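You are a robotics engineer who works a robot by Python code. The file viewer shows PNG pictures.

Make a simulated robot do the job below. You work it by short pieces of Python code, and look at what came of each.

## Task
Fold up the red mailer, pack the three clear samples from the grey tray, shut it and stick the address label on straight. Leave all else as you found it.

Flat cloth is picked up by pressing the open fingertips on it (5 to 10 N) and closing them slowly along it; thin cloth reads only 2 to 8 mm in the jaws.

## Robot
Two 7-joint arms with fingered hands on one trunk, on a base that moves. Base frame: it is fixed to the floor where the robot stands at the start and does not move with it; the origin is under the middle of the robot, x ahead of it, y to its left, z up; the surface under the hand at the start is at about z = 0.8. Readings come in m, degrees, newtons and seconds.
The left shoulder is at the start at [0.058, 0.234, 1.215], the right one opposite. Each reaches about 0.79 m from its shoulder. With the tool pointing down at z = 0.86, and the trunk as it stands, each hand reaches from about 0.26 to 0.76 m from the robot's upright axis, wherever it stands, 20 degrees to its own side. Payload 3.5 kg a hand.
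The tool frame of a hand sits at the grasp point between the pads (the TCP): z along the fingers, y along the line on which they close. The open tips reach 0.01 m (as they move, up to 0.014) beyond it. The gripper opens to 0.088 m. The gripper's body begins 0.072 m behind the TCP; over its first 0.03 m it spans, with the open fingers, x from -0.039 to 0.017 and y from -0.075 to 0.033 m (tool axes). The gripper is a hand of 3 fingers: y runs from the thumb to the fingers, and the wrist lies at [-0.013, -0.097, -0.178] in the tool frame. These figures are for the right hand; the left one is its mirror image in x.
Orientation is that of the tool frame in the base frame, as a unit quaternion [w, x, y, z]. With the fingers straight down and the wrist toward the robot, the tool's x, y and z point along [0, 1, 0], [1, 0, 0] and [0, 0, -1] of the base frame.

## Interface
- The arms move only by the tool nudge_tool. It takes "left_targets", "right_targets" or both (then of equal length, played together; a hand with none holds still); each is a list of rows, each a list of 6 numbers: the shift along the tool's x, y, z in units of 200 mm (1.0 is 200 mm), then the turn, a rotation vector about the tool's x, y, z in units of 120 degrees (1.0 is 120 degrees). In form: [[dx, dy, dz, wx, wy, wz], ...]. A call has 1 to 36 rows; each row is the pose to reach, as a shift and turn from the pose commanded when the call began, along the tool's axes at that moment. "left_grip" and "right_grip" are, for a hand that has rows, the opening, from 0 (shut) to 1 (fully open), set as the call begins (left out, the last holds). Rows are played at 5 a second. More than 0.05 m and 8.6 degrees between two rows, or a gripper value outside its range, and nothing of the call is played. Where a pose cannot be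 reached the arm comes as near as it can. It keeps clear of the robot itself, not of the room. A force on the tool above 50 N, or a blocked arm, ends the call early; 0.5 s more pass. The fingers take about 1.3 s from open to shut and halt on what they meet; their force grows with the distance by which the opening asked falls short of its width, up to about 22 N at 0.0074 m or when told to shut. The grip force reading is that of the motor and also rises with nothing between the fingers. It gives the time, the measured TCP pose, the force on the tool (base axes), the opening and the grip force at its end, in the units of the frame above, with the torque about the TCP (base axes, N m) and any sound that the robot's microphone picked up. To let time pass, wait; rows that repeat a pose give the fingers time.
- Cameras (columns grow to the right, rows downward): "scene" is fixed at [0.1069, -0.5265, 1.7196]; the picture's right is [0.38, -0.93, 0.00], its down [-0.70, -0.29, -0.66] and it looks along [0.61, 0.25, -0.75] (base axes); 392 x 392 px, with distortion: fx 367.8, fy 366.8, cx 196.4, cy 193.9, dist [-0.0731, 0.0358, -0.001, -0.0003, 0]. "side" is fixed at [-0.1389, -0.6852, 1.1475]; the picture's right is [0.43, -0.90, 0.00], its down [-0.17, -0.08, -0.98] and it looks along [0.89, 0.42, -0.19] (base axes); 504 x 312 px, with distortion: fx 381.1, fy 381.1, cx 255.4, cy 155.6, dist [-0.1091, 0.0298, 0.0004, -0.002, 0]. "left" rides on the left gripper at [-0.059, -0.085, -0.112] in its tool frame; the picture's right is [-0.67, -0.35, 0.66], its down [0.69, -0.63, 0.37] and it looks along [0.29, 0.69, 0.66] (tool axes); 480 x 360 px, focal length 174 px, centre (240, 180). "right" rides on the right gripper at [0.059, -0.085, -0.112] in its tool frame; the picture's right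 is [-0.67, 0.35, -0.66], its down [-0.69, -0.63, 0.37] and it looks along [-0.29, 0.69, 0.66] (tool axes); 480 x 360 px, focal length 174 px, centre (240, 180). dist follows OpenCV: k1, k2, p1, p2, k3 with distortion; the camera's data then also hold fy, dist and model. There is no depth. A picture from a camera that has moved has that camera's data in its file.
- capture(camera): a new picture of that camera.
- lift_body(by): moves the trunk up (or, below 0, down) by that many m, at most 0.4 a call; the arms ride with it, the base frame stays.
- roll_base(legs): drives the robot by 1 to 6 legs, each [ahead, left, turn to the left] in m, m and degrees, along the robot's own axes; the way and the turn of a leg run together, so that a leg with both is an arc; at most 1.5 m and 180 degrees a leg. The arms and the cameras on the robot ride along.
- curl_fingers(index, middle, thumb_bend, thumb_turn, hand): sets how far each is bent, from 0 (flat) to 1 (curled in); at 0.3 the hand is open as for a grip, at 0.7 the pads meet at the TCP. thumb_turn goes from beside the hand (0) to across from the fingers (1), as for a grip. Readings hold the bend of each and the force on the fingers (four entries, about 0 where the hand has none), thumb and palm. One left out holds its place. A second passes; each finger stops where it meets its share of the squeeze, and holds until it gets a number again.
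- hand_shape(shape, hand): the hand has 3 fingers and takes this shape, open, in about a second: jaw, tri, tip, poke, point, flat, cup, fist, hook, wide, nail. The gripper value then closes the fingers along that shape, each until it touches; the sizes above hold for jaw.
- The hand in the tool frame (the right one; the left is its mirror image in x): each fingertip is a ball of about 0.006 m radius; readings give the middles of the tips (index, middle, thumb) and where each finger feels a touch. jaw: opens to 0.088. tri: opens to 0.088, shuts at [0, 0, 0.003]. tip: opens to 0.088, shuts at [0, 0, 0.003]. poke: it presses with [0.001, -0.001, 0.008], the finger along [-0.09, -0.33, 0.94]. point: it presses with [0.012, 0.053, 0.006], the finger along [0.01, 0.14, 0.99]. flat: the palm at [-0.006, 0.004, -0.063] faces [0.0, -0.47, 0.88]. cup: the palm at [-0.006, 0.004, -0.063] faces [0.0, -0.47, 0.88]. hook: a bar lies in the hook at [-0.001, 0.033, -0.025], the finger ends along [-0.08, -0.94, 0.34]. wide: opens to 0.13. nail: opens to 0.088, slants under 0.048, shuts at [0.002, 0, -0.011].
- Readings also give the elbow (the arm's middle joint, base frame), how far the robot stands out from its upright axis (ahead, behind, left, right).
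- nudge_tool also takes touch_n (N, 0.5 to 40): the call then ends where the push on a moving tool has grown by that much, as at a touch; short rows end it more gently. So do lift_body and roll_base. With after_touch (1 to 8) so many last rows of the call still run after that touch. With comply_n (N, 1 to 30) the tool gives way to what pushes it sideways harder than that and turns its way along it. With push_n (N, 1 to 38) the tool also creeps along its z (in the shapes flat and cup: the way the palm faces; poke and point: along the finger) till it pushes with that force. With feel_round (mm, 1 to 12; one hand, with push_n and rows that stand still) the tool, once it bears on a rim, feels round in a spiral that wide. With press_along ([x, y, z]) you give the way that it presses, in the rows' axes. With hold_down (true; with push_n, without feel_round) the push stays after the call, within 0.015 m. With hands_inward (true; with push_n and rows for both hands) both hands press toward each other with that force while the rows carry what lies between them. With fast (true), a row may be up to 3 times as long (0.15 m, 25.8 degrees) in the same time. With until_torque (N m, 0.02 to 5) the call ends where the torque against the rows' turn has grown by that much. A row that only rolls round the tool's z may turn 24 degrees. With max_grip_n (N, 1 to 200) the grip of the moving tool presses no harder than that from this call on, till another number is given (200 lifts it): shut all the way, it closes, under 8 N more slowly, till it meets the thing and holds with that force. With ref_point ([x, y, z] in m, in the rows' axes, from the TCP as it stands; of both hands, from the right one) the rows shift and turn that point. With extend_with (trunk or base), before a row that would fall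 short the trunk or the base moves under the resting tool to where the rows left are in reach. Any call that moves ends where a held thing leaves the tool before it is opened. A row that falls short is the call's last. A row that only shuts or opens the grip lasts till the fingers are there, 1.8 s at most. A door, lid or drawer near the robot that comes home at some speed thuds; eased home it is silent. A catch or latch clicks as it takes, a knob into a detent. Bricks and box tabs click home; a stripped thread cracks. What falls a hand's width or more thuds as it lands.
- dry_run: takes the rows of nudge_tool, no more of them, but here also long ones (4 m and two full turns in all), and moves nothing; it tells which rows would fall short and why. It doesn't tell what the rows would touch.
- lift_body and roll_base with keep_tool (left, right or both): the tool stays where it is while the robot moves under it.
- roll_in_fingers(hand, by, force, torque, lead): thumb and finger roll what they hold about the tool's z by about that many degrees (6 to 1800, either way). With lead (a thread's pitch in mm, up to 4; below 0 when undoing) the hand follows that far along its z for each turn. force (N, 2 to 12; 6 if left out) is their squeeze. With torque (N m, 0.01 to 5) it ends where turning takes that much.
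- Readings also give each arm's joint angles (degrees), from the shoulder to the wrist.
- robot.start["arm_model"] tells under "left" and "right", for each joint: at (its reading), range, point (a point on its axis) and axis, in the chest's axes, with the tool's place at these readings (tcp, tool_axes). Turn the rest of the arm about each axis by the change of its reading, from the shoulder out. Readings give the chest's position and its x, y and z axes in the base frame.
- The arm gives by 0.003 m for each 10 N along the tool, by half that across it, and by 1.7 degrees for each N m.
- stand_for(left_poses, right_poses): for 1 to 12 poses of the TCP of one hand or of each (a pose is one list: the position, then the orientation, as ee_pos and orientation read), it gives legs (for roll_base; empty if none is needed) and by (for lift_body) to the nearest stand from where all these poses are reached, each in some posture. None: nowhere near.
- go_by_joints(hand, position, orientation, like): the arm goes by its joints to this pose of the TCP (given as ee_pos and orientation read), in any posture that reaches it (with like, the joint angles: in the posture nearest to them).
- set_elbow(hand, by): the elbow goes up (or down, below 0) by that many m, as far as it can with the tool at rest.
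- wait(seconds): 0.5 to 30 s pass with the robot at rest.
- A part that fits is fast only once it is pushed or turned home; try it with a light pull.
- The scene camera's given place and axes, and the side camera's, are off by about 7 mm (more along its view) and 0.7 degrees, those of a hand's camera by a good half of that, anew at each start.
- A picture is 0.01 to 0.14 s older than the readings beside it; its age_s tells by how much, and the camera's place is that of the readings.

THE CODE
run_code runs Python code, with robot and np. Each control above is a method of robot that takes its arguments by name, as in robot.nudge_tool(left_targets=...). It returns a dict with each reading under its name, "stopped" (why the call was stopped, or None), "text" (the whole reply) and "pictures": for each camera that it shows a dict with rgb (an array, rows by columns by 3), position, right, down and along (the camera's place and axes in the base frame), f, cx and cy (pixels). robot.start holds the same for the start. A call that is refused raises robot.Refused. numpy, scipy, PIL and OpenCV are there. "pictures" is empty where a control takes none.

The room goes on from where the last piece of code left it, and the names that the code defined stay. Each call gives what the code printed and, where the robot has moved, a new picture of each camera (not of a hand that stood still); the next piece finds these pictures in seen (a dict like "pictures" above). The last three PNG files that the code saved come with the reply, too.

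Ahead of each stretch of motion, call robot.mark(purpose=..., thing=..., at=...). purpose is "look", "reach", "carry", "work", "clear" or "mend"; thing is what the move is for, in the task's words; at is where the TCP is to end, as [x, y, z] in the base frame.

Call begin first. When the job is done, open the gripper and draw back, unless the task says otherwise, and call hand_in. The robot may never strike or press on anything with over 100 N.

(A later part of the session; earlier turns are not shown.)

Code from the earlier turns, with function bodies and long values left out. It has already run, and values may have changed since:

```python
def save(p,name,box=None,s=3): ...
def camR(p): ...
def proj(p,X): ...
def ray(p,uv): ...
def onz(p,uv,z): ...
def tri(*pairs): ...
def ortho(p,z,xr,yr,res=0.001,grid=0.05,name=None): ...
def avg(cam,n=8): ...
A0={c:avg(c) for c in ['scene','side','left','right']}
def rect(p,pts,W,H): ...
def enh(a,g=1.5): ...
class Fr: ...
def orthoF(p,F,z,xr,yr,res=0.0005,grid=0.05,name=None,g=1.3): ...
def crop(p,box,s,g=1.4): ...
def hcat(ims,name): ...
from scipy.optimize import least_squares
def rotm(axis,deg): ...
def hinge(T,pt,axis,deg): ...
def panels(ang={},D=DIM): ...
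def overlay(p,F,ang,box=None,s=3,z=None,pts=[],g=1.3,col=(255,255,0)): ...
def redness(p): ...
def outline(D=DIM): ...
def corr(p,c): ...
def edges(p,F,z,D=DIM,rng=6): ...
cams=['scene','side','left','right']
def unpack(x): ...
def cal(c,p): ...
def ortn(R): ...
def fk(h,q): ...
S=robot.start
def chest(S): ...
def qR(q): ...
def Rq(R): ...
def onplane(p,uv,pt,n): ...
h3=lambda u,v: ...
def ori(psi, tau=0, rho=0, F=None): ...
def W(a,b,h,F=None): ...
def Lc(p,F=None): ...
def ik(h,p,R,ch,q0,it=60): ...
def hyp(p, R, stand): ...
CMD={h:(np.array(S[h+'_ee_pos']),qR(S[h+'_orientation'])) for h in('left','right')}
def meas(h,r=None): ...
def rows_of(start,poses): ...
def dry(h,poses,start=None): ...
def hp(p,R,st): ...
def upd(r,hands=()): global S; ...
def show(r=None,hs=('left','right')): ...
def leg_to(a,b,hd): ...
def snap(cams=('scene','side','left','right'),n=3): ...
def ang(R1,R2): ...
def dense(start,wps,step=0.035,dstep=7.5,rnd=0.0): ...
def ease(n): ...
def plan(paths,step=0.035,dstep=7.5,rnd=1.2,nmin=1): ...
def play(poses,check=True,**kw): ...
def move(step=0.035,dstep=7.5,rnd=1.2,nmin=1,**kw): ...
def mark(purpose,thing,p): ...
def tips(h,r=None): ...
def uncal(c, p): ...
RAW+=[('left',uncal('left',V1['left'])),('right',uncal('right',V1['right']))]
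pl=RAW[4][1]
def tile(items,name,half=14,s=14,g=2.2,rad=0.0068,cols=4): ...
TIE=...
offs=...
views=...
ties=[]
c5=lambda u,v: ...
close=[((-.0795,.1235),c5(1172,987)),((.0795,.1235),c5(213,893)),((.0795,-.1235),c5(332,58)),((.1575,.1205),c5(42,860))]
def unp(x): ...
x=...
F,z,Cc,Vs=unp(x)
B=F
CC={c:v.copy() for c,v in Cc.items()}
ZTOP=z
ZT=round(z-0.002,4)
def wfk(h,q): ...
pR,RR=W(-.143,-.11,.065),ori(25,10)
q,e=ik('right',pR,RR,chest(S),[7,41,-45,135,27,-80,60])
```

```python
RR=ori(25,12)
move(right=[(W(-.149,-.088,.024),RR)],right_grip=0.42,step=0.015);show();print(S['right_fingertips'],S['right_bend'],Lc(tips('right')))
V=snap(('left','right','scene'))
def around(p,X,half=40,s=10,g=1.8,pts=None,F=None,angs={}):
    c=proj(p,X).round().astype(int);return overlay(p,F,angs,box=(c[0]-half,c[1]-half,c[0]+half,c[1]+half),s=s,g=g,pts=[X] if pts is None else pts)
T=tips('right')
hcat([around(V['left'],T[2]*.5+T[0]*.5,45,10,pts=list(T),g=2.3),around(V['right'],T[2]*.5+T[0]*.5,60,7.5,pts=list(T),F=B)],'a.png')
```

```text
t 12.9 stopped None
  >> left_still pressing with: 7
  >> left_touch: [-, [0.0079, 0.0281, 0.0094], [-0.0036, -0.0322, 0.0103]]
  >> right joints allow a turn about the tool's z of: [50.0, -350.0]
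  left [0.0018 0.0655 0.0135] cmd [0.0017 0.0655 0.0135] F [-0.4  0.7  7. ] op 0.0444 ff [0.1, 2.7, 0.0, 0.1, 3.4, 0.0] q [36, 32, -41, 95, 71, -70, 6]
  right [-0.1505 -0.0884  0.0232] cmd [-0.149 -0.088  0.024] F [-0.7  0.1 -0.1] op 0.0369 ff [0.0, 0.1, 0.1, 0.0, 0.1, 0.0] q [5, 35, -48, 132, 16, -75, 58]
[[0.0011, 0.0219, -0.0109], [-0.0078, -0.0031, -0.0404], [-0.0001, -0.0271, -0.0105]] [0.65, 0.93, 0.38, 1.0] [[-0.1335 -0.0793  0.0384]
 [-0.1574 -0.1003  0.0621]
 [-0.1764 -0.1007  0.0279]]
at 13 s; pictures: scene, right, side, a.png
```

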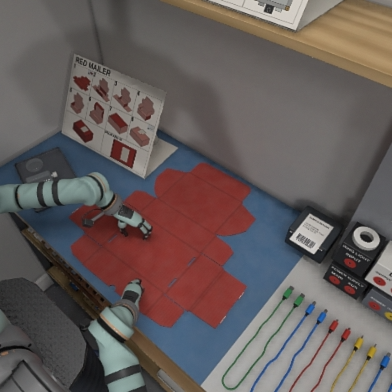

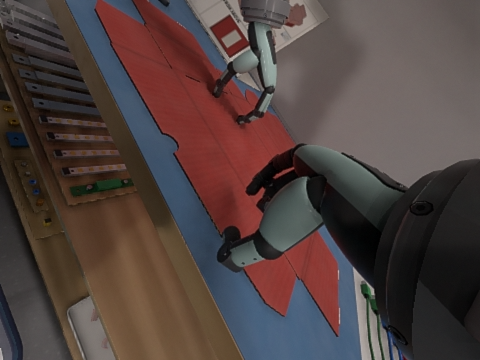

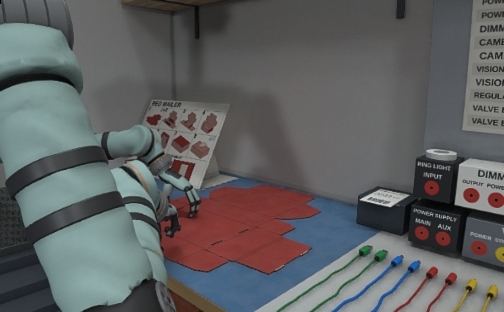

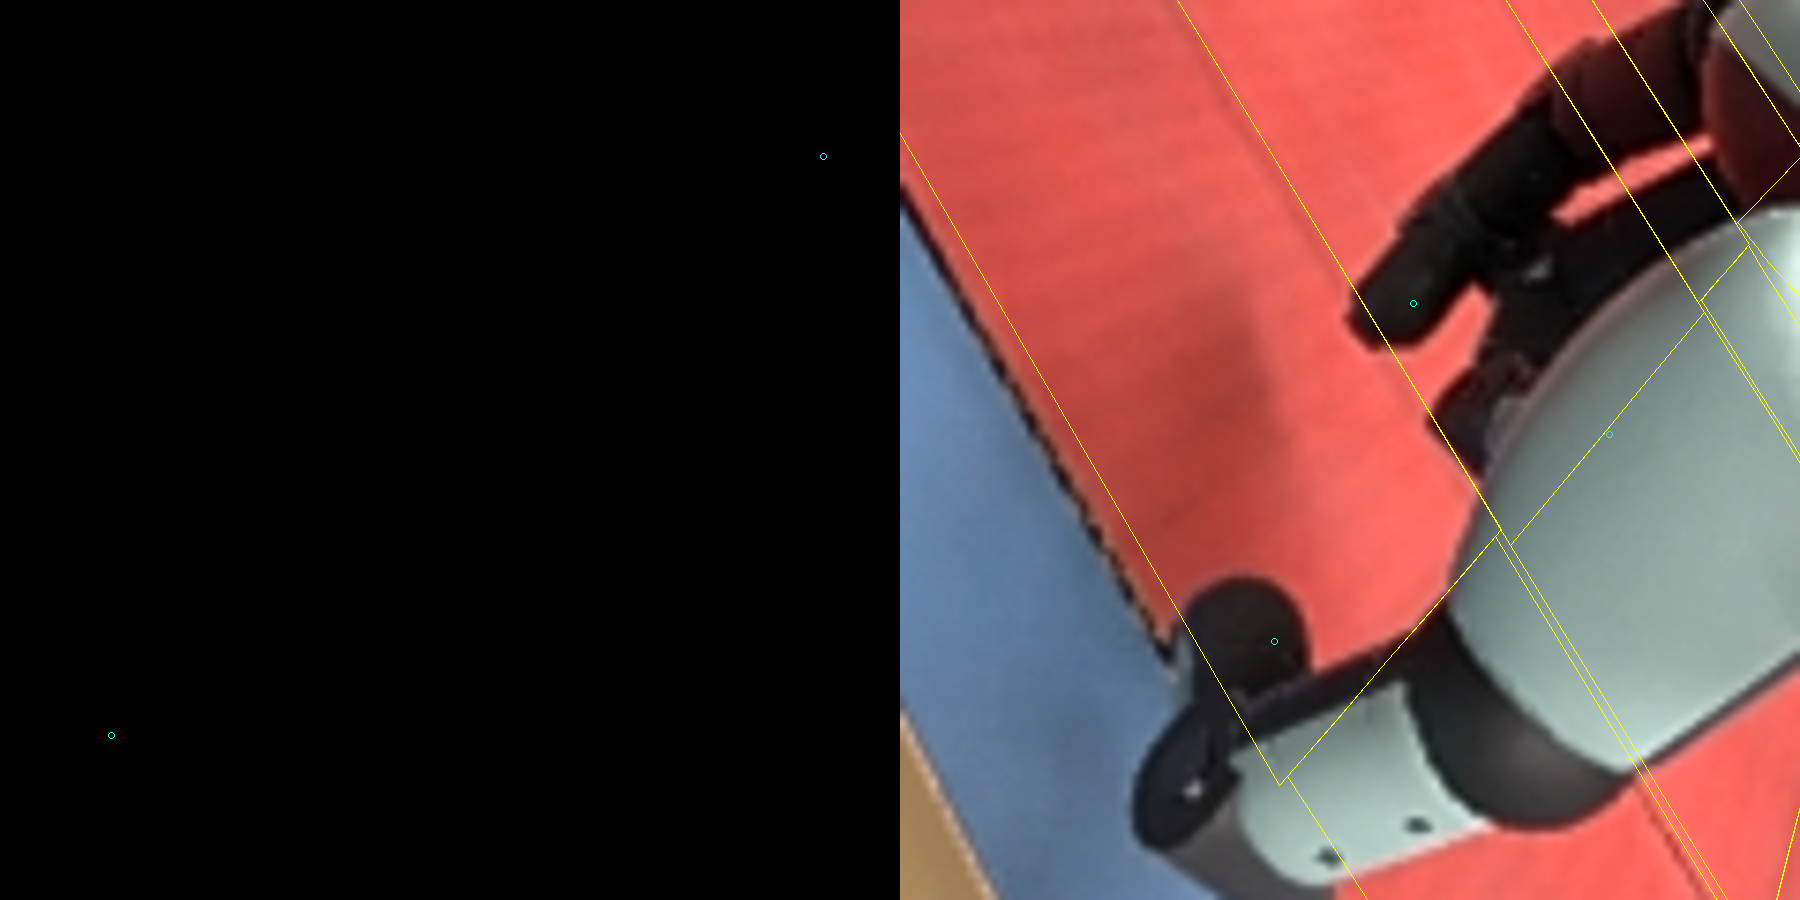

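```python
p,R=meas('right');c=proj(V['right'],T[2]*.5+T[0]*.5).round().astype(int)
def toolx(uvc,x0):
    uv=(np.array(uvc)-[900,0])/7.5+c-60-0.5
    X=onplane(V['right'],uv,p+R[:,0]*x0,R[:,0]);return (R.T@(X-p)).round(4)
for nm,uv,x0 in[('tip centre',(1243,640),0),('tip end',(1243,578),0),('IP axle',(1192,790),.0075),('IP outer',(1140,845),.006),('MCP',(1530,740),.005),('idx centre',(1392,305),0),('idx end',(1358,340),0),('idx DIP',(1450,215),.004),('idx PIP',(1570,90),.005),('idx MCP',(1740,60),.008)]: print(nm,toolx(uv,x0))
Vs=cal('side',avg('side',6))
hcat([around(Vs,T[2]*.5+T[0]*.5,30,14,pts=list(T),g=2.3),around(V['scene'],T[2]*.5+T[0]*.5,30,14,pts=list(T),g=2.3,F=B)],'a.png')
crop(V['right'],(170,0,330,150),7,g=2).save('b.png')
```

```text
tip centre [ 0.     -0.0259 -0.0049]
tip end [-0.     -0.0168  0.0007]
IP axle [ 0.0075 -0.0485 -0.0204]
IP outer [ 0.006  -0.0519 -0.0137]
MCP [ 0.005  -0.0463 -0.0534]
idx centre [ 0.      0.0259 -0.0043]
idx end [ 0.      0.0212 -0.    ]
idx DIP [ 0.004   0.0339 -0.0152]
idx PIP [ 0.005   0.0486 -0.0316]
idx MCP [ 0.008   0.0267 -0.0613]
at 13 s; pictures: a.png, b.png
```

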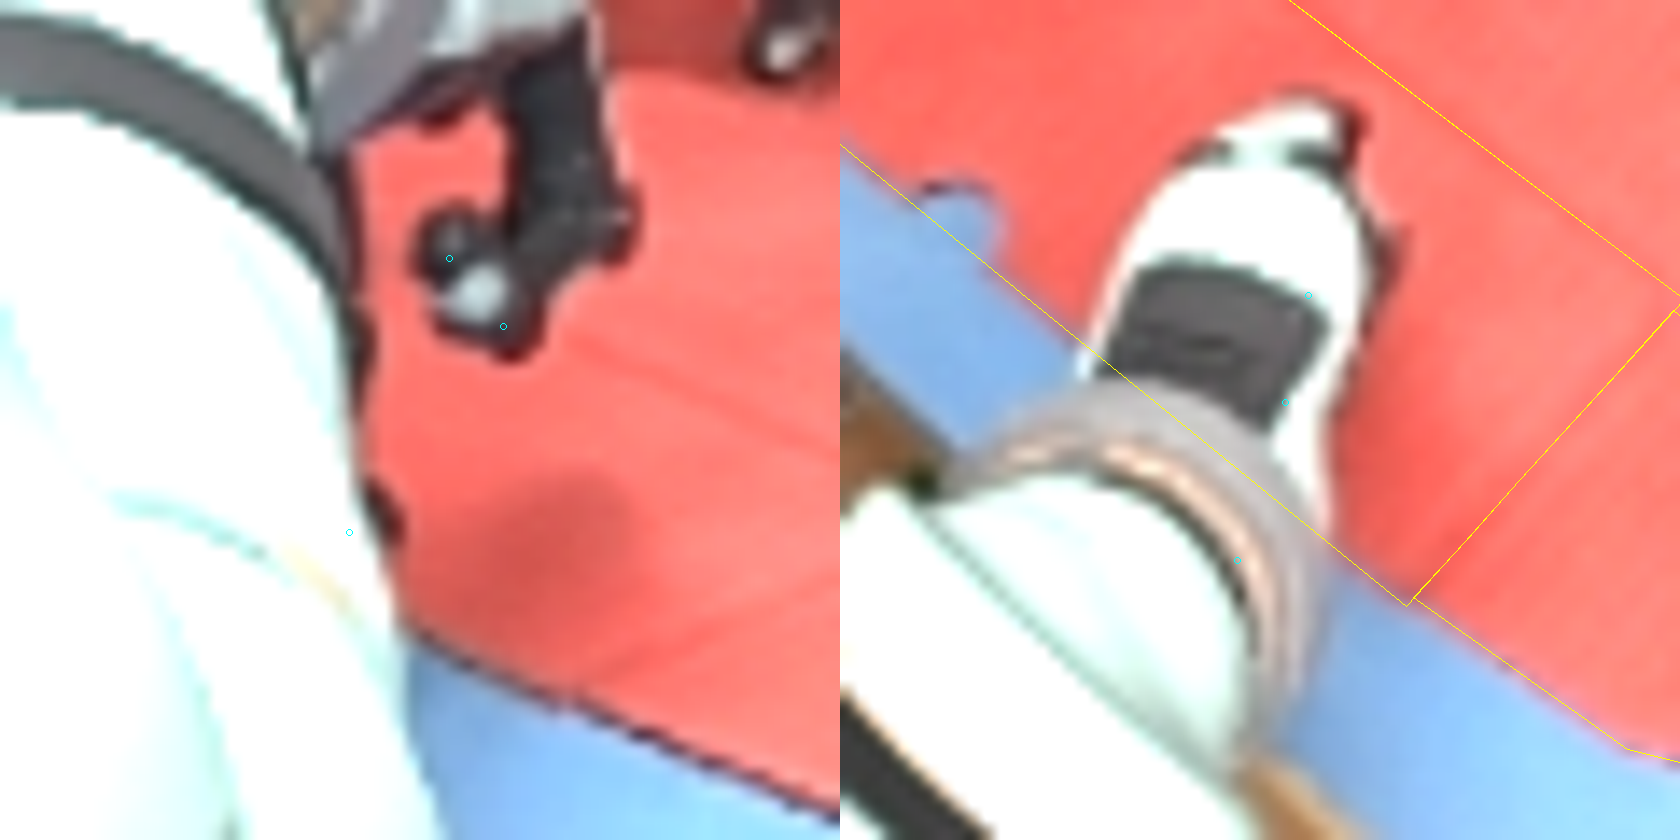

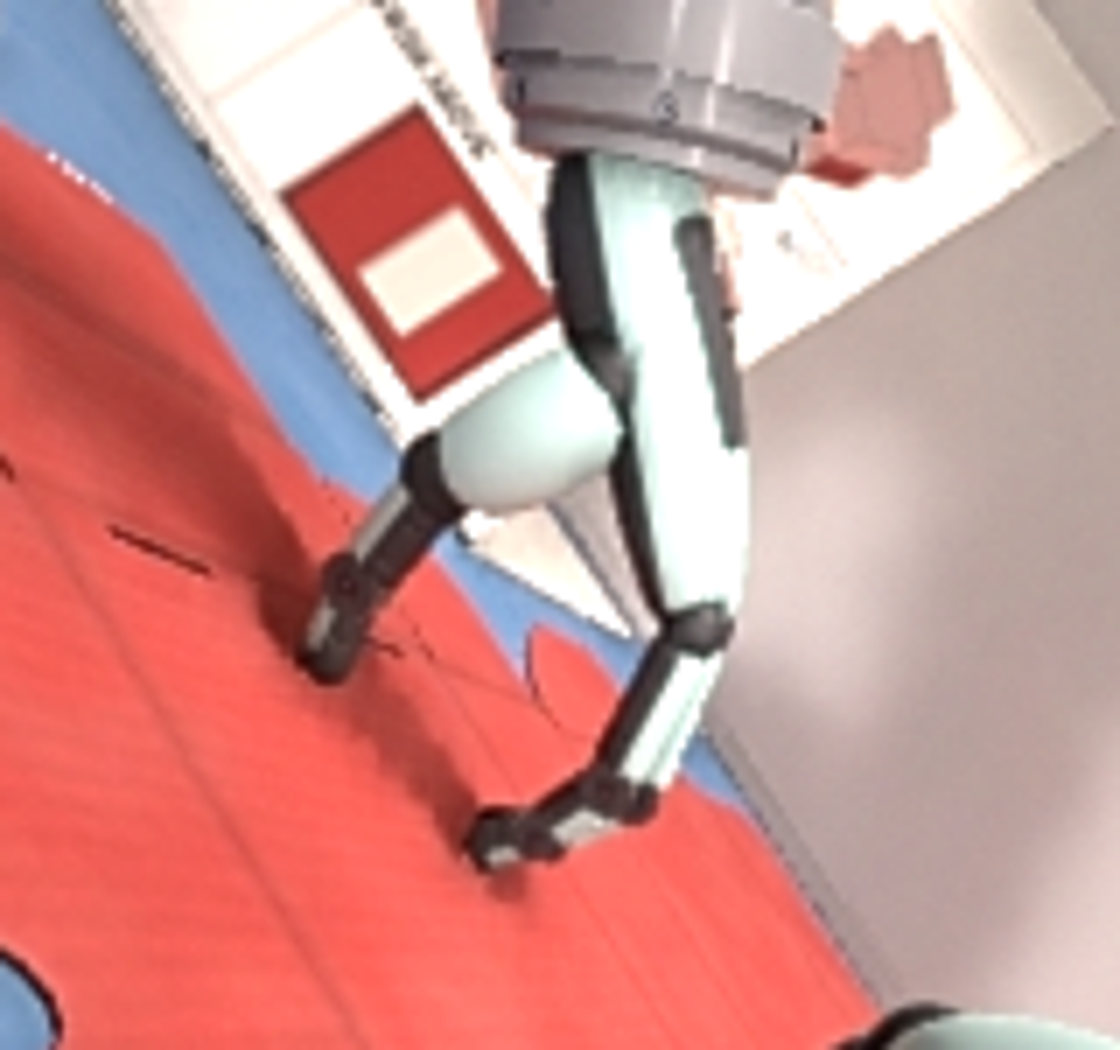

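```python
CMD['right']=meas('right')
RR=ori(25,7)
move(right=[(W(-.151,-.088,.008),RR),(W(-.151,-.088,-.006),RR)],step=0.005,rnd=0,touch_n=2.5);show();print(S['right_fingertips'],Lc(tips('right')))
V=snap(('right',));T=tips('right')
around(V['right'],T[2]*.7+T[0]*.3,60,8,pts=list(T),F=B).save('a.png')
```

```text
t 14.9 stopped stopped in row 7 (right hand): the force on the tool changed by as much as was asked; the commanded pose now lies on the row's line, as far along as the tool got
  >> left_still pressing with: 7
  >> left_touch: [-, [0.0078, 0.026, 0.0094], [-0.0036, -0.0324, 0.01]]
  >> right joints allow a turn about the tool's z of: [50.0, -350.0]
  >> stopped in row 7 (right hand): the force on the tool changed by as much as was asked; the commanded pose now lies on the row's line, as far along as the tool got
  left [0.0015 0.0652 0.0135] cmd [0.0017 0.0655 0.0135] F [-0.1 -1.7  8.8] op 0.0439 ff [0.1, 4.2, 0.1, 0.0, 4.5, 0.0] q [36, 32, -41, 94, 71, -70, 6]
  right [-0.1502 -0.0853 -0.0016] cmd [-0.1502 -0.0853 -0.0016] F [-0.2 -0.4  0.1] op 0.0378 ff [0.0, 0.1, 0.0, 0.1, 0.0, 0.0] q [6, 33, -48, 128, 19, -76, 58]
[[0.0006, 0.0252, -0.0099], [-0.008, -0.0034, -0.0391], [0.0012, -0.0251, -0.0124]] [[-0.129  -0.0747  0.0115]
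 [-0.1545 -0.096   0.0367]
 [-0.1747 -0.0953  0.0075]]
at 15 s; pictures: scene, right, side, a.png
```

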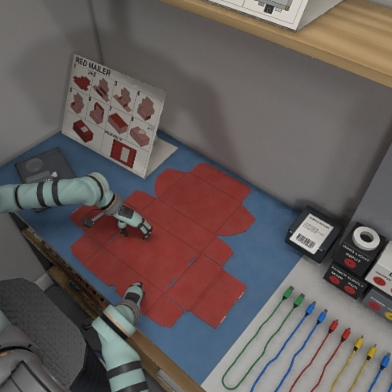

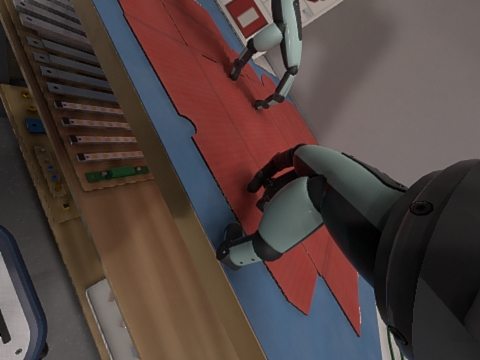

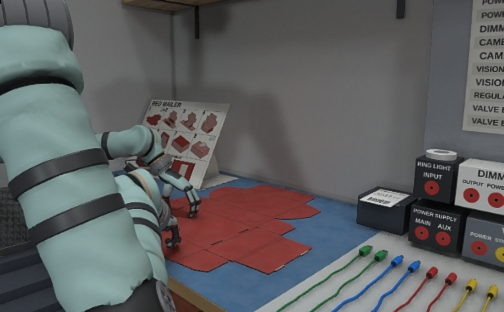

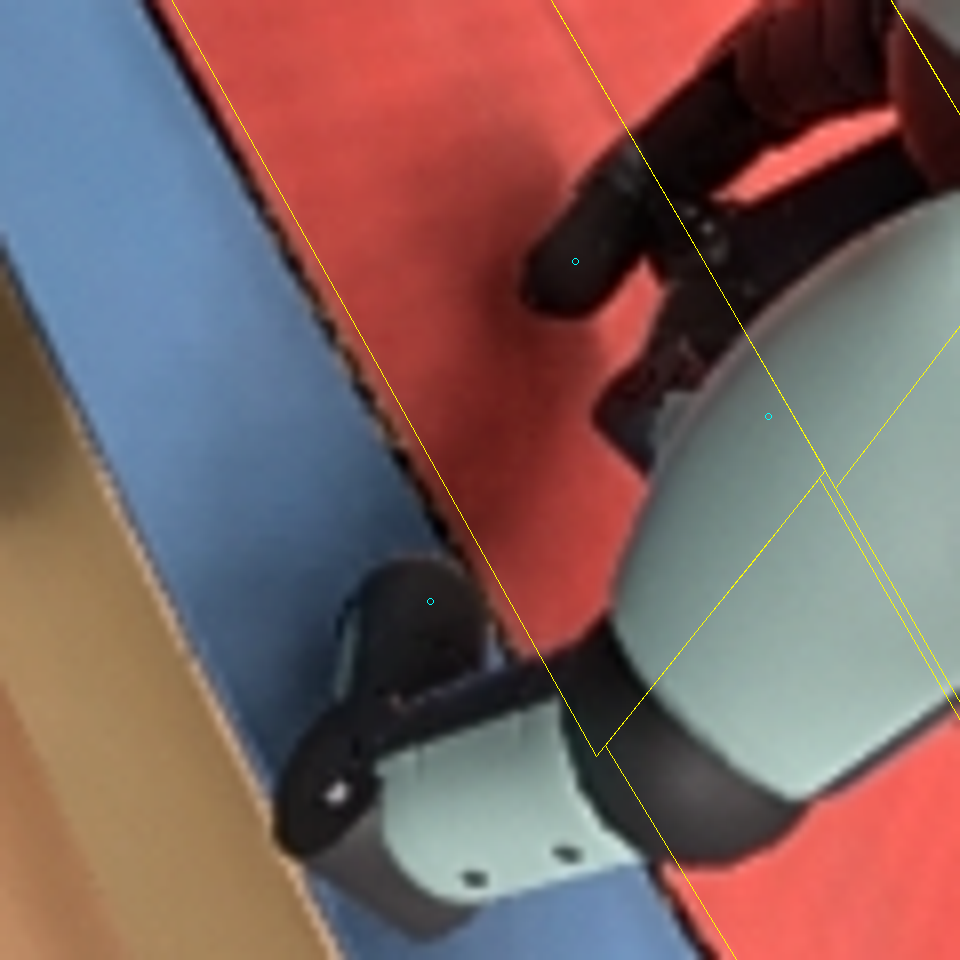

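```python
mark('work','red mailer front wall',W(-.132,-.085,0))
p,R=CMD['right']
ps=[(p+B.v([d,0,0]),R) for d in[0,0,.002,.005,.008,.011,.014,.017,.019]]
play({'right':ps},push_n=3);show();print(S['right_fingertips'],Lc(tips('right')))
V=snap(('right','left'));T=tips('right')
hcat([around(V['right'],T[2]*.7+T[0]*.3,60,8,pts=list(T),F=B),overlay(V['left'],B,{},box=(280,0,480,200),s=4.8)],'a.png')
```

```text
t 17.2 stopped None
  >> left_still pressing with: 7
  >> left_touch: [-, [0.0065, 0.027, 0.0095], [-0.0032, -0.0319, 0.0106]]
  >> right_touch: [-, -, [-0.0015, -0.0257, -0.0051]]
  >> right joints allow a turn about the tool's z of: [50.0, -350.0]
  left [0.002  0.0655 0.0135] cmd [0.0017 0.0655 0.0135] F [1.9 0.3 8.9] op 0.0436 ff [0.0, 5.4, 0.0, 0.0, 3.5, 0.1] q [36, 32, -40, 94, 71, -70, 6]
  right [-0.1327 -0.0874 -0.002 ] cmd [-0.1327 -0.0874 -0.002 ] F [-4.9 -1.3  3.1] op 0.0387 ff [0.0, 0.0, 0.0, 0.1, 6.2, 0.0] q [9, 32, -47, 125, 22, -76, 57]
[[0.0006, 0.0252, -0.0099], [-0.008, -0.0034, -0.0391], [0.0011, -0.0259, -0.0102]] [[-0.1114 -0.0768  0.0109]
 [-0.1367 -0.0981  0.0364]
 [-0.1576 -0.0978  0.0049]]
at 17 s; pictures: scene, right, side, a.png
```

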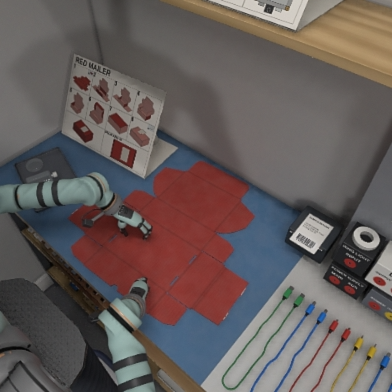

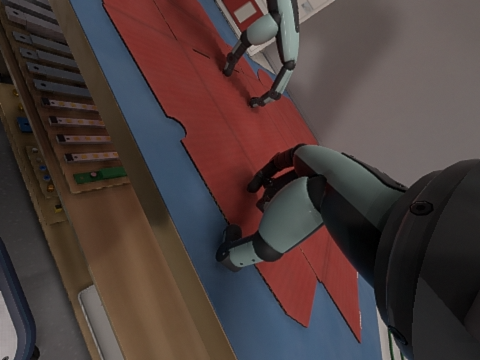

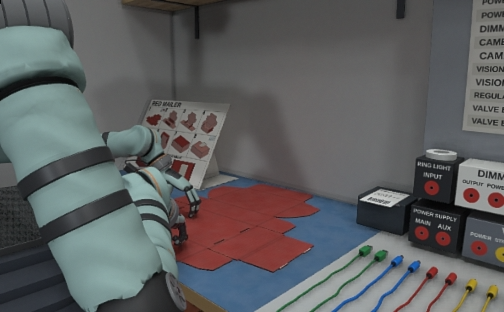

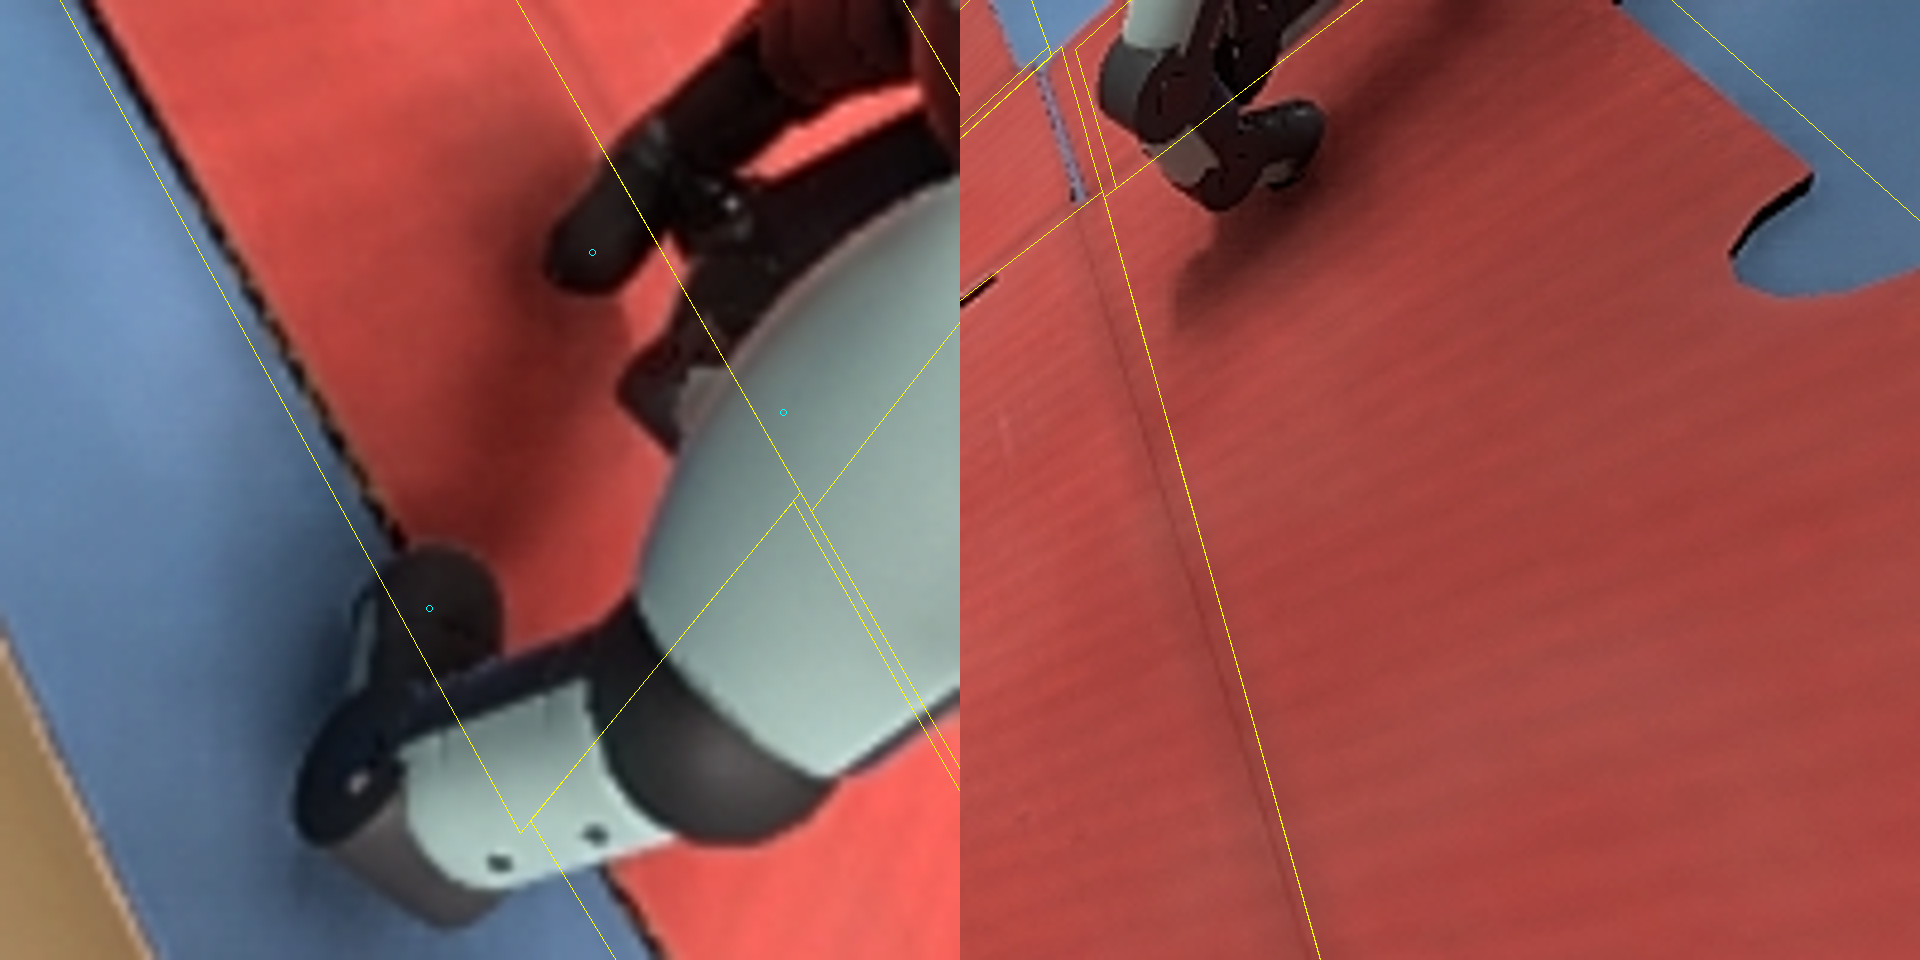

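```python
p,R=CMD['right']
ps=[(p+B.v([da,0,dz]),R) for da,dz in[(.0005,.001),(.001,.0025),(.0017,.0045),(.0025,.007),(.0035,.010)]]
play({'right':ps});show();print(S['right_fingertips'],Lc(tips('right')))
V=snap(('right','left'));T=tips('right')
hcat([around(V['right'],T[2]*.7+T[0]*.3,60,8,pts=list(T),F=B),overlay(V['left'],B,{},box=(280,0,480,200),s=4.8)],'a.png')
```

```text
t 18.7 stopped None
  >> left_still pressing with: 7
  >> left_touch: [-, [0.0086, 0.0277, 0.0091], [-0.0028, -0.0321, 0.0106]]
  >> right joints allow a turn about the tool's z of: [60.0, -350.0]
  left [0.0018 0.0654 0.0139] cmd [0.0017 0.0655 0.0135] F [ 1.9 -0.7  7.1] op 0.0451 ff [0.0, 2.4, 0.1, 0.1, 4.9, 0.0] q [36, 32, -41, 95, 71, -70, 6]
  right [-0.1282 -0.0862  0.0083] cmd [-0.1292 -0.0874  0.008 ] F [-0.1 -0.   0. ] op 0.037 ff [0.1, 0.0, 0.1, 0.0, 0.0, 0.0] q [10, 32, -46, 126, 23, -78, 57]
[[0.0006, 0.0252, -0.0099], [-0.008, -0.0034, -0.0391], [0.0016, -0.0249, -0.0106]] [[-0.1069 -0.0755  0.0212]
 [-0.1323 -0.0968  0.0467]
 [-0.1524 -0.0957  0.0158]]
at 19 s; pictures: scene, right, side, a.png
```

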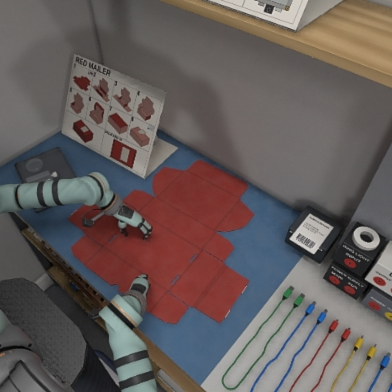

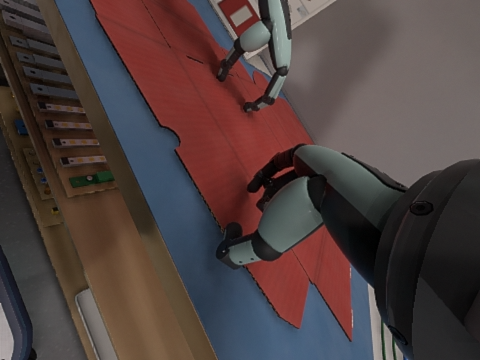

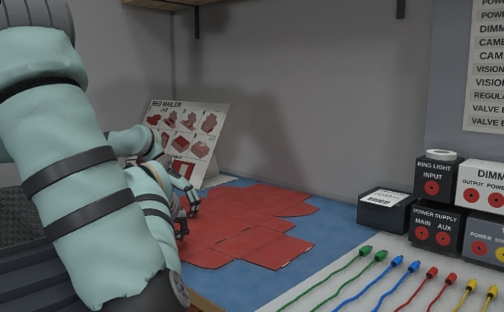

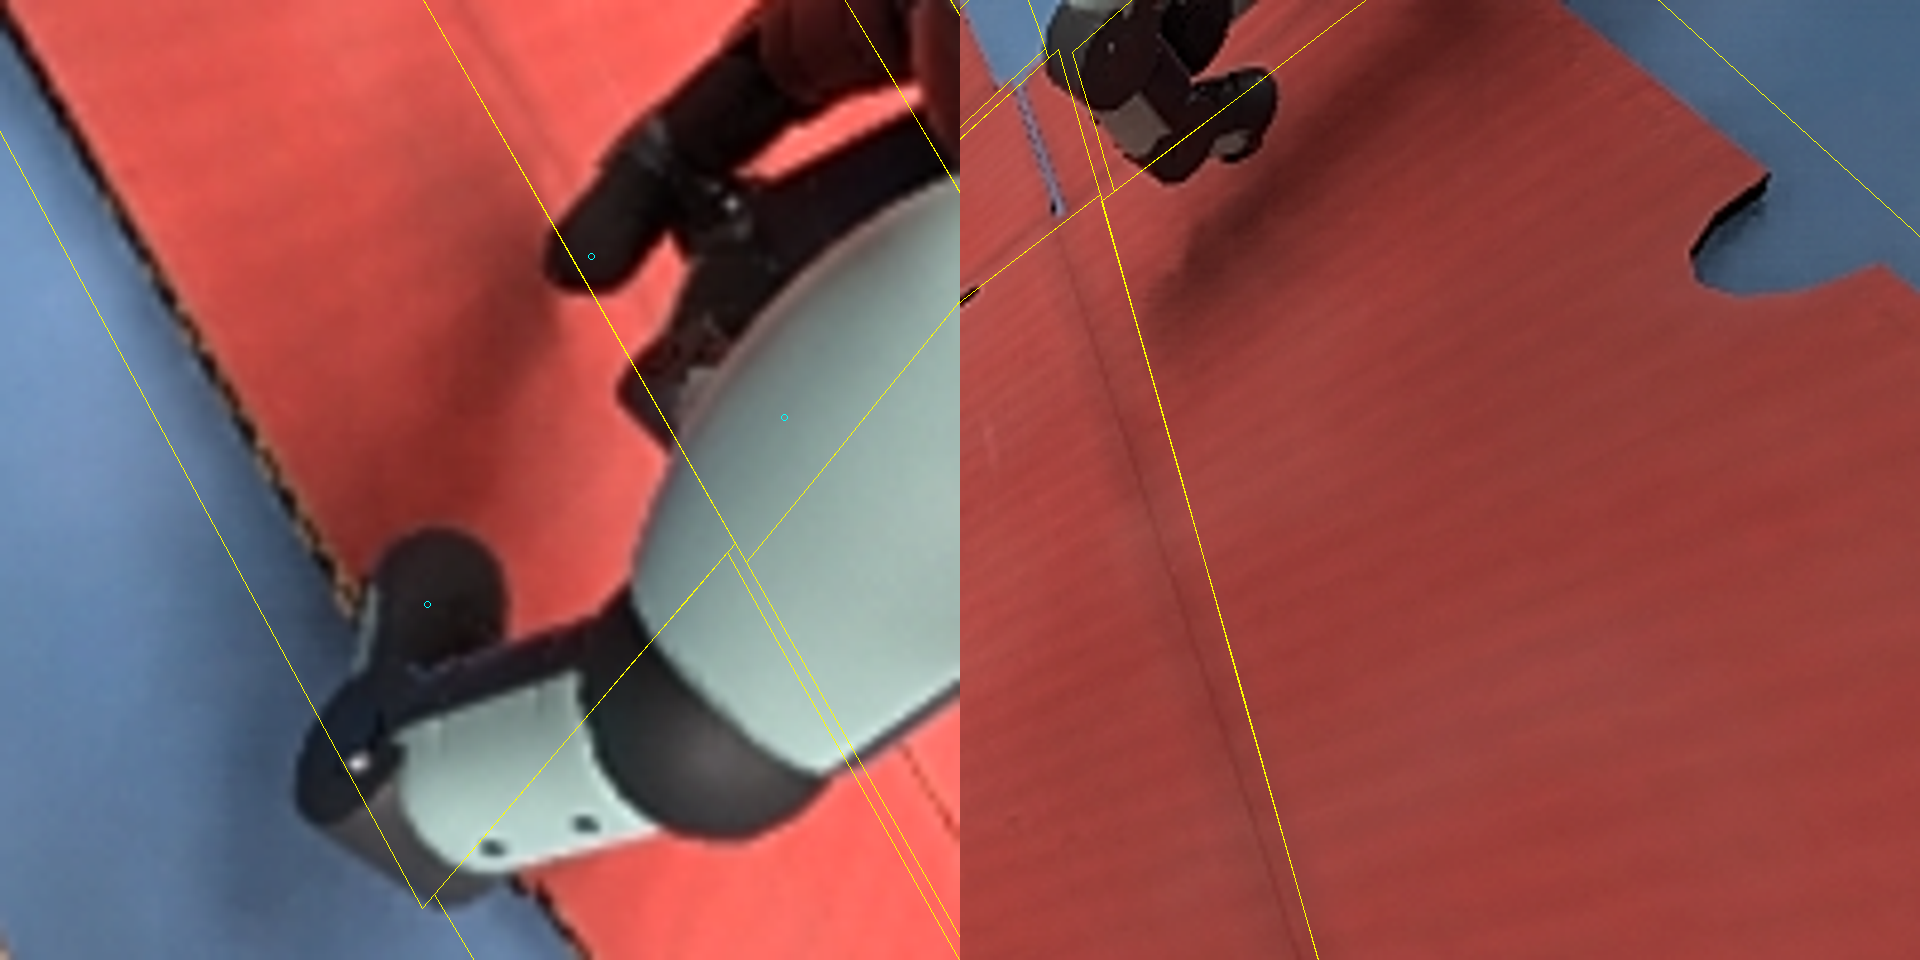

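```python
B00=B   # original frame, kept as the room frame
def fitflat(V,F0,cs,rngs=(12,8,5,4)):
    x=np.r_[F0.o[:2],F0.deg]
    for rng in rngs:
        E={c:edges(V[c],Fr(*x),ZTOP,rng=rng) for c in cs}
        def res(x):
            X,N=outline();Wp=Fr(*x).w(X+N*.0005+[0,0,ZTOP]);r=[]
            for c in cs:
                u=proj(V[c],Wp);r+=[(u[i]-s)@n for i,s,n in E[c]]
            return np.array(r)
        s=least_squares(res,x,x_scale=[.001,.001,.3],loss='soft_l1',f_scale=.5);x=s.x
    print({c:len(E[c]) for c in cs},np.median(np.abs(s.fun)).round(2));return Fr(*x)
V=snap()
piv=W(0,.065,0);o=piv+rotm([0,0,1],4.5)@(B.o-piv)
F1=fitflat(V,Fr(o[0],o[1],B.deg+4.5),['scene','side']);print(B.l(F1.o),F1.deg-B.deg)
F2=fitflat(V,F1,['right','left']);print(B.l(F2.o),F2.deg-B.deg)
e1=onz(cal('left',A0['left']),h3(597,908),ZT);e2=onz(cal('right',A0['right']),h3(425,828),ZT);e3=onz(cal('right',A0['right']),h3(0,200),ZT);print('edge',B.l(e1),B.l(e3),B.l(e2),np.degrees(np.arctan2(*(e2-e1)[1::-1]))+90)
hcat([overlay(V['scene'],F1,{},box=(50,140,280,340),s=4),overlay(V['right'],F1,{},box=(60,0,380,360),s=2.5)],'a.png')
```

```text
{'scene': 106, 'side': 61} 0.13
[0.00636548 0.0012719  0.        ] 2.4824270816974714
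{'right': 48, 'left': 48} 0.36
[ 0.00591914 -0.00016863  0.        ] 2.5761419860507146
edge [-0.15214984  0.65936214  0.8012    ] [-0.18293921  0.05100661  0.8012    ] [-0.20157023 -0.33674513  0.8012    ] -18.4572286029278
at 19 s; pictures: a.png
```

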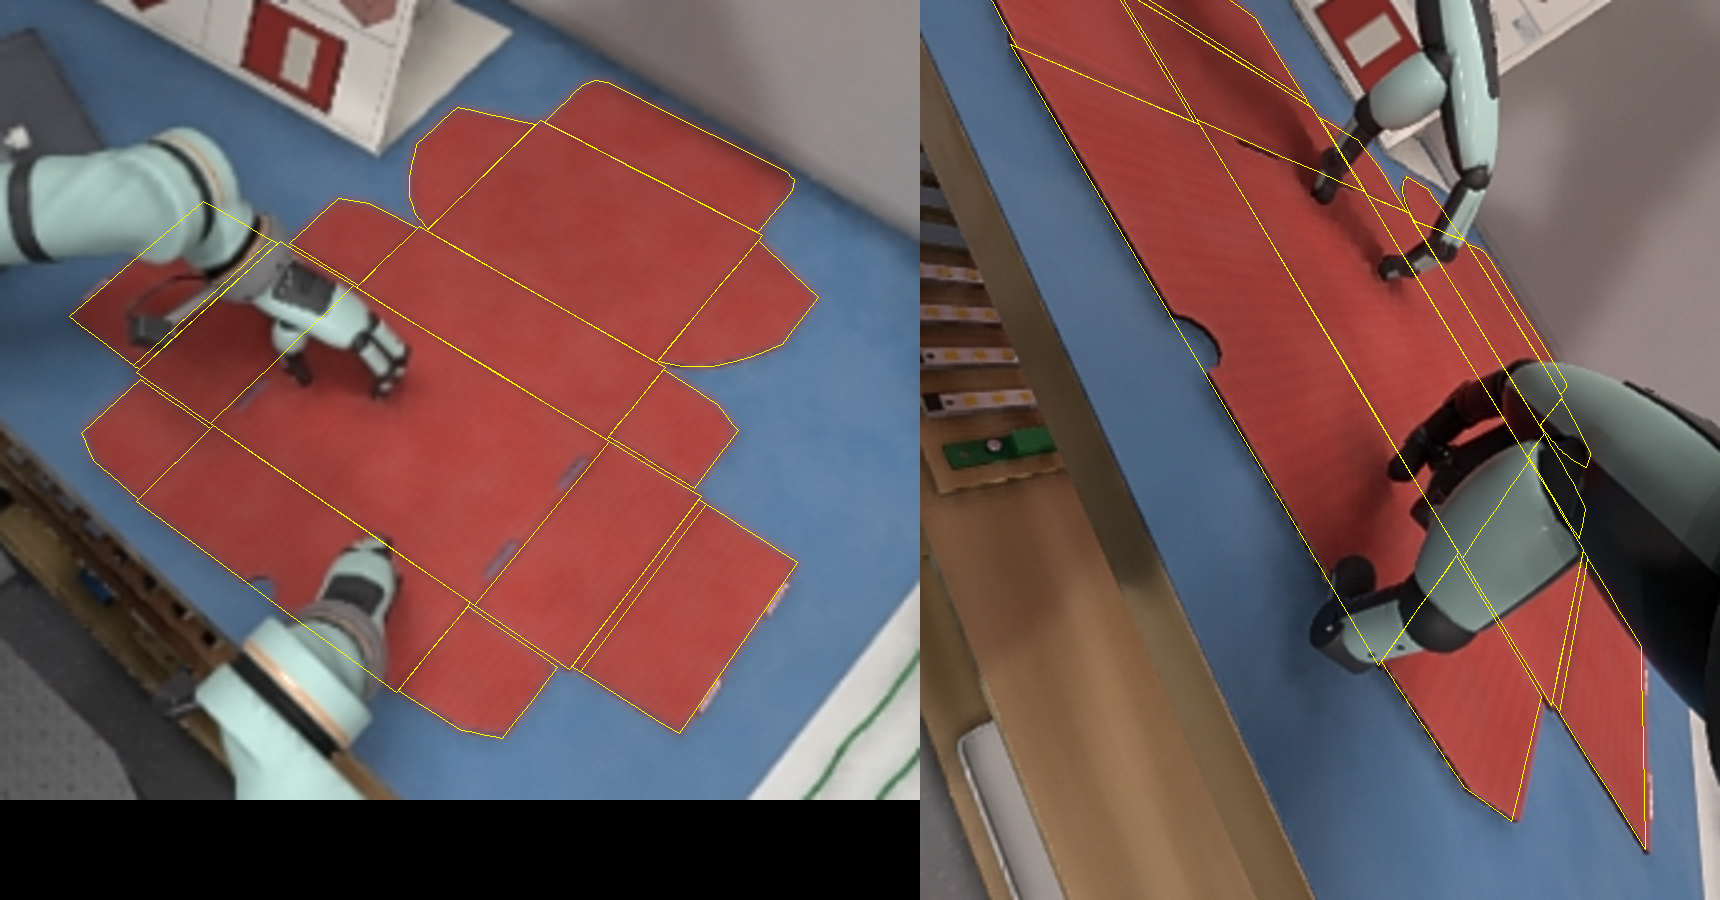

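```python
Bc=F2
def carry_pose(h,Fa,Fb,pose=None):
    p,R=CMD[h] if pose is None else pose;return Fb.w(Fa.l(p)),Fb.R@Fa.R.T@R
CMD['left']=meas('left')
Bt=Fr(*B00.w([-0.003,0.003,0])[:2],-18.4)
mark('mend','red mailer',carry_pose('left',Bc,Bt)[0])
move(left=[carry_pose('left',Bc,Bt)],step=0.004,dstep=1.5,push_n=8,hold_down=True);show(hs=('left',))
V=snap(('scene','side'),2);Bc=fitflat(V,Bt,['scene','side'],rngs=(8,5,4));print(B00.l(Bc.o),Bc.deg)
```

```text
t 20.2 stopped None
  >> left_still pressing with: 8
  >> left_touch: [-, [0.0078, 0.0275, 0.01], [-0.0046, -0.0313, 0.0095]]
  >> left joints allow a turn about the tool's z of: [230.0, -100.0]
  left [0.0004 0.0683 0.0119] cmd [0.0004 0.0683 0.0119] F [-1.  -3.3  8.2] op 0.0435 ff [0.0, 2.4, 0.0, 0.0, 5.9, 0.1] q [36, 33, -41, 93, 76, -70, -1]
{'scene': 106, 'side': 61} 0.13
[0.00637638 0.00131717 0.        ] -13.137698680087208
at 20 s; pictures: scene, left, side
```

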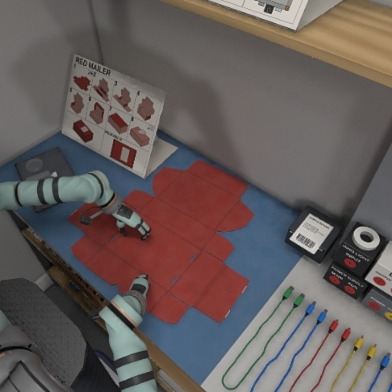

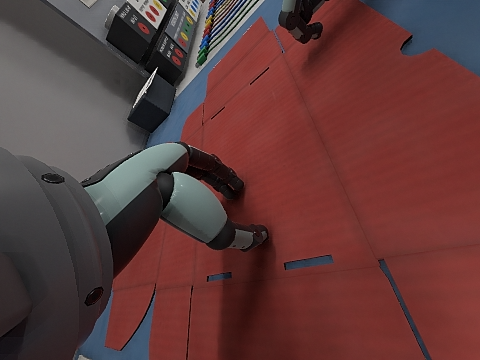

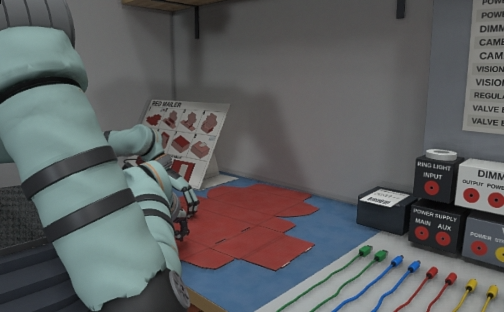

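```python
mark('work','red mailer',W(-.065,.068,.012))
upd(robot.roll_base(legs=[[-0.068,0,-1.0]]),('left','right'));show();print(S['robot x, y, heading'],B00.l(S['robot x, y, heading'][:2]+[0]))
V=snap(n=2)
hcat([overlay(V['scene'],Bc,{},box=(40,140,280,360),s=4)],'a.png')
```

```text
t 21.8 stopped None
  >> left_touch: [[-0.0083, 0.0232, 0.0108], -, [-0.0038, -0.0271, 0.0089]]
  left [-0.0652  0.06    0.0118] cmd [-0.0652  0.06    0.0118] F [-0.6 -0.1  8. ] op 0.0376 ff [4.2, 0.2, 0.0, 0.0, 3.3, 0.0] q [36, 33, -41, 93, 76, -70, -1]
  right [-0.1959 -0.0918  0.0068] cmd [-0.1959 -0.0918  0.0068] F [-0.7  0.5  0.2] op 0.0371 ff [0.0, 0.0, 0.0, 0.0, 0.1, 0.0] q [10, 32, -46, 126, 24, -78, 57]
[0.0737, -0.0396, -18.0] [-0.53573629  0.00530709  0.        ]
at 22 s; pictures: scene, right, left, side, a.png
```

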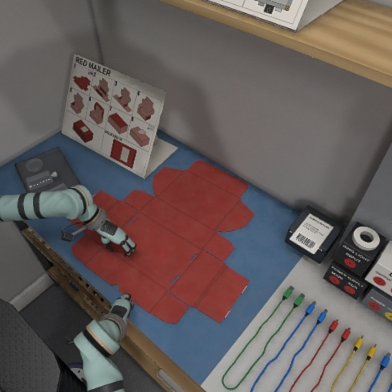

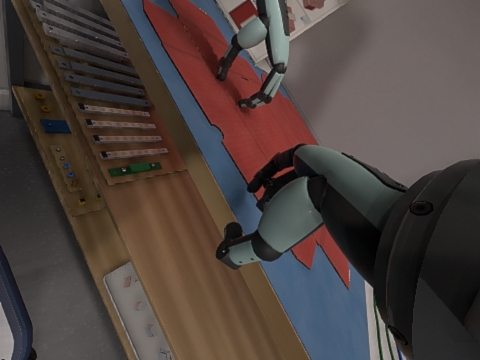

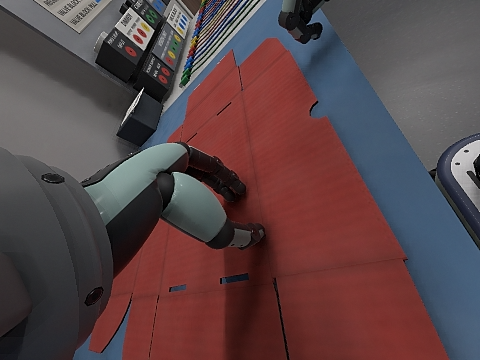

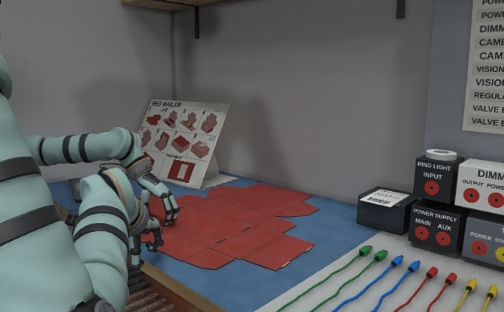

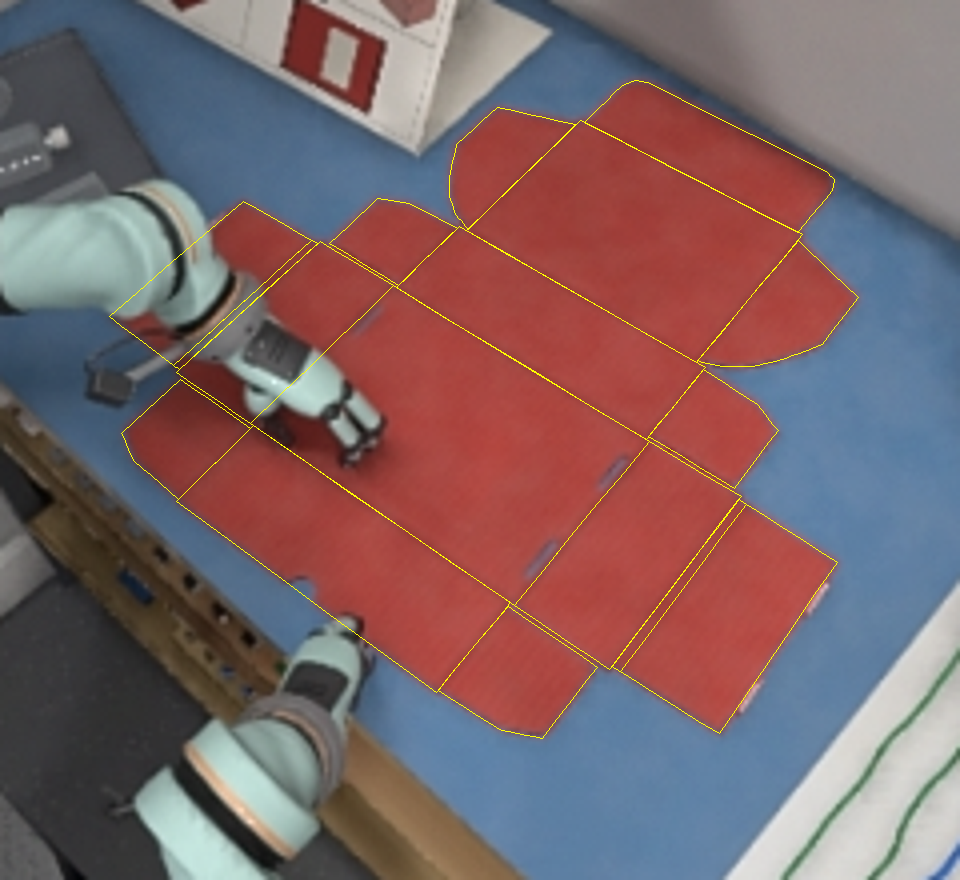

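```python
V=snap(('scene','side','left'),2);Bc=fitflat(V,Bc,['scene','side','left'],rngs=(5,4));print(B00.l(Bc.o),Bc.deg)
B=Bc
for h in('left','right'): CMD[h]=meas(h)
mark('mend','red mailer',W(.065,.235,0))
pL,pR_=Lc(CMD['left'][0]),Lc(CMD['right'][0])
move(left=[(W(pL[0]+.01,pL[1]+.01,.045),CMD['left'][1]),(W(.062,.235,.035),ori(0,-7))],
     right=[(W(pR_[0]+.01,pR_[1]-.01,.04),CMD['right'][1]),(W(.062,-.235,.035),ori(0,-7))]);
upd(robot.hand_shape(shape='nail',hand='left'),('left','right'));show()
move(left=[(W(.065,.235,.008),ori(0,-7))],right=[(W(.065,-.235,.008),ori(0,-7))],left_grip=0.42,step=0.012);show()
print(Lc(tips('left')),Lc(tips('right')))
V=snap(('left','right'),2)
hcat([around(V[h],tips(h)[0],60,7,pts=list(tips(h)),F=B) for h in('left','right')],'a.png')
```

```text
{'scene': 113, 'side': 68, 'left': 54} 0.18
[0.00659127 0.00030651 0.        ] -13.07653687067195
t 23.6 stopped None
  left [-0.0663  0.0682  0.0236] cmd [-0.0663  0.0682  0.0236] F [-0.1  0.3 -0.2] op 0.0763 ff [0.0, 0.0, 0.0, 0.0, 0.0, 0.0] q [37, 34, -41, 95, 78, -71, 1]
  right [-0.2015 -0.0867  0.0205] cmd [-0.2015 -0.0867  0.0205] F [1.3 0.1 0.1] op 0.0371 ff [0.0, 0.1, 0.0, 0.0, 0.0, 0.1] q [10, 32, -44, 128, 26, -81, 57]
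t 30.8 stopped None
  >> left joints allow a turn about the tool's z of: [70.0, -80.0]
  >> right joints allow a turn about the tool's z of: [60.0, -40.0]
  left [0.0645 0.2358 0.0098] cmd [0.065 0.235 0.008] F [-0.3  0.5  0.1] op 0.0373 ff [0.0, 0.0, 0.1, 0.0, 0.1, 0.0] q [40, 34, -29, 75, 52, -80, 56]
  right [ 0.0674 -0.2368  0.009 ] cmd [ 0.065 -0.235  0.008] F [-0.3 -0.6 -0.2] op 0.0371 ff [0.1, 0.0, 0.1, 0.0, 0.0, 0.0] q [50, 26, -31, 59, 53, -72, 40]
[[0.0907 0.2352 0.0175]
 [0.0661 0.2425 0.0483]
 [0.0411 0.2358 0.0243]] [[ 0.0936 -0.2362  0.0158]
 [ 0.0686 -0.2448  0.0482]
 [ 0.0439 -0.2351  0.0225]]
at 31 s; pictures: scene, right, left, side, a.png
```

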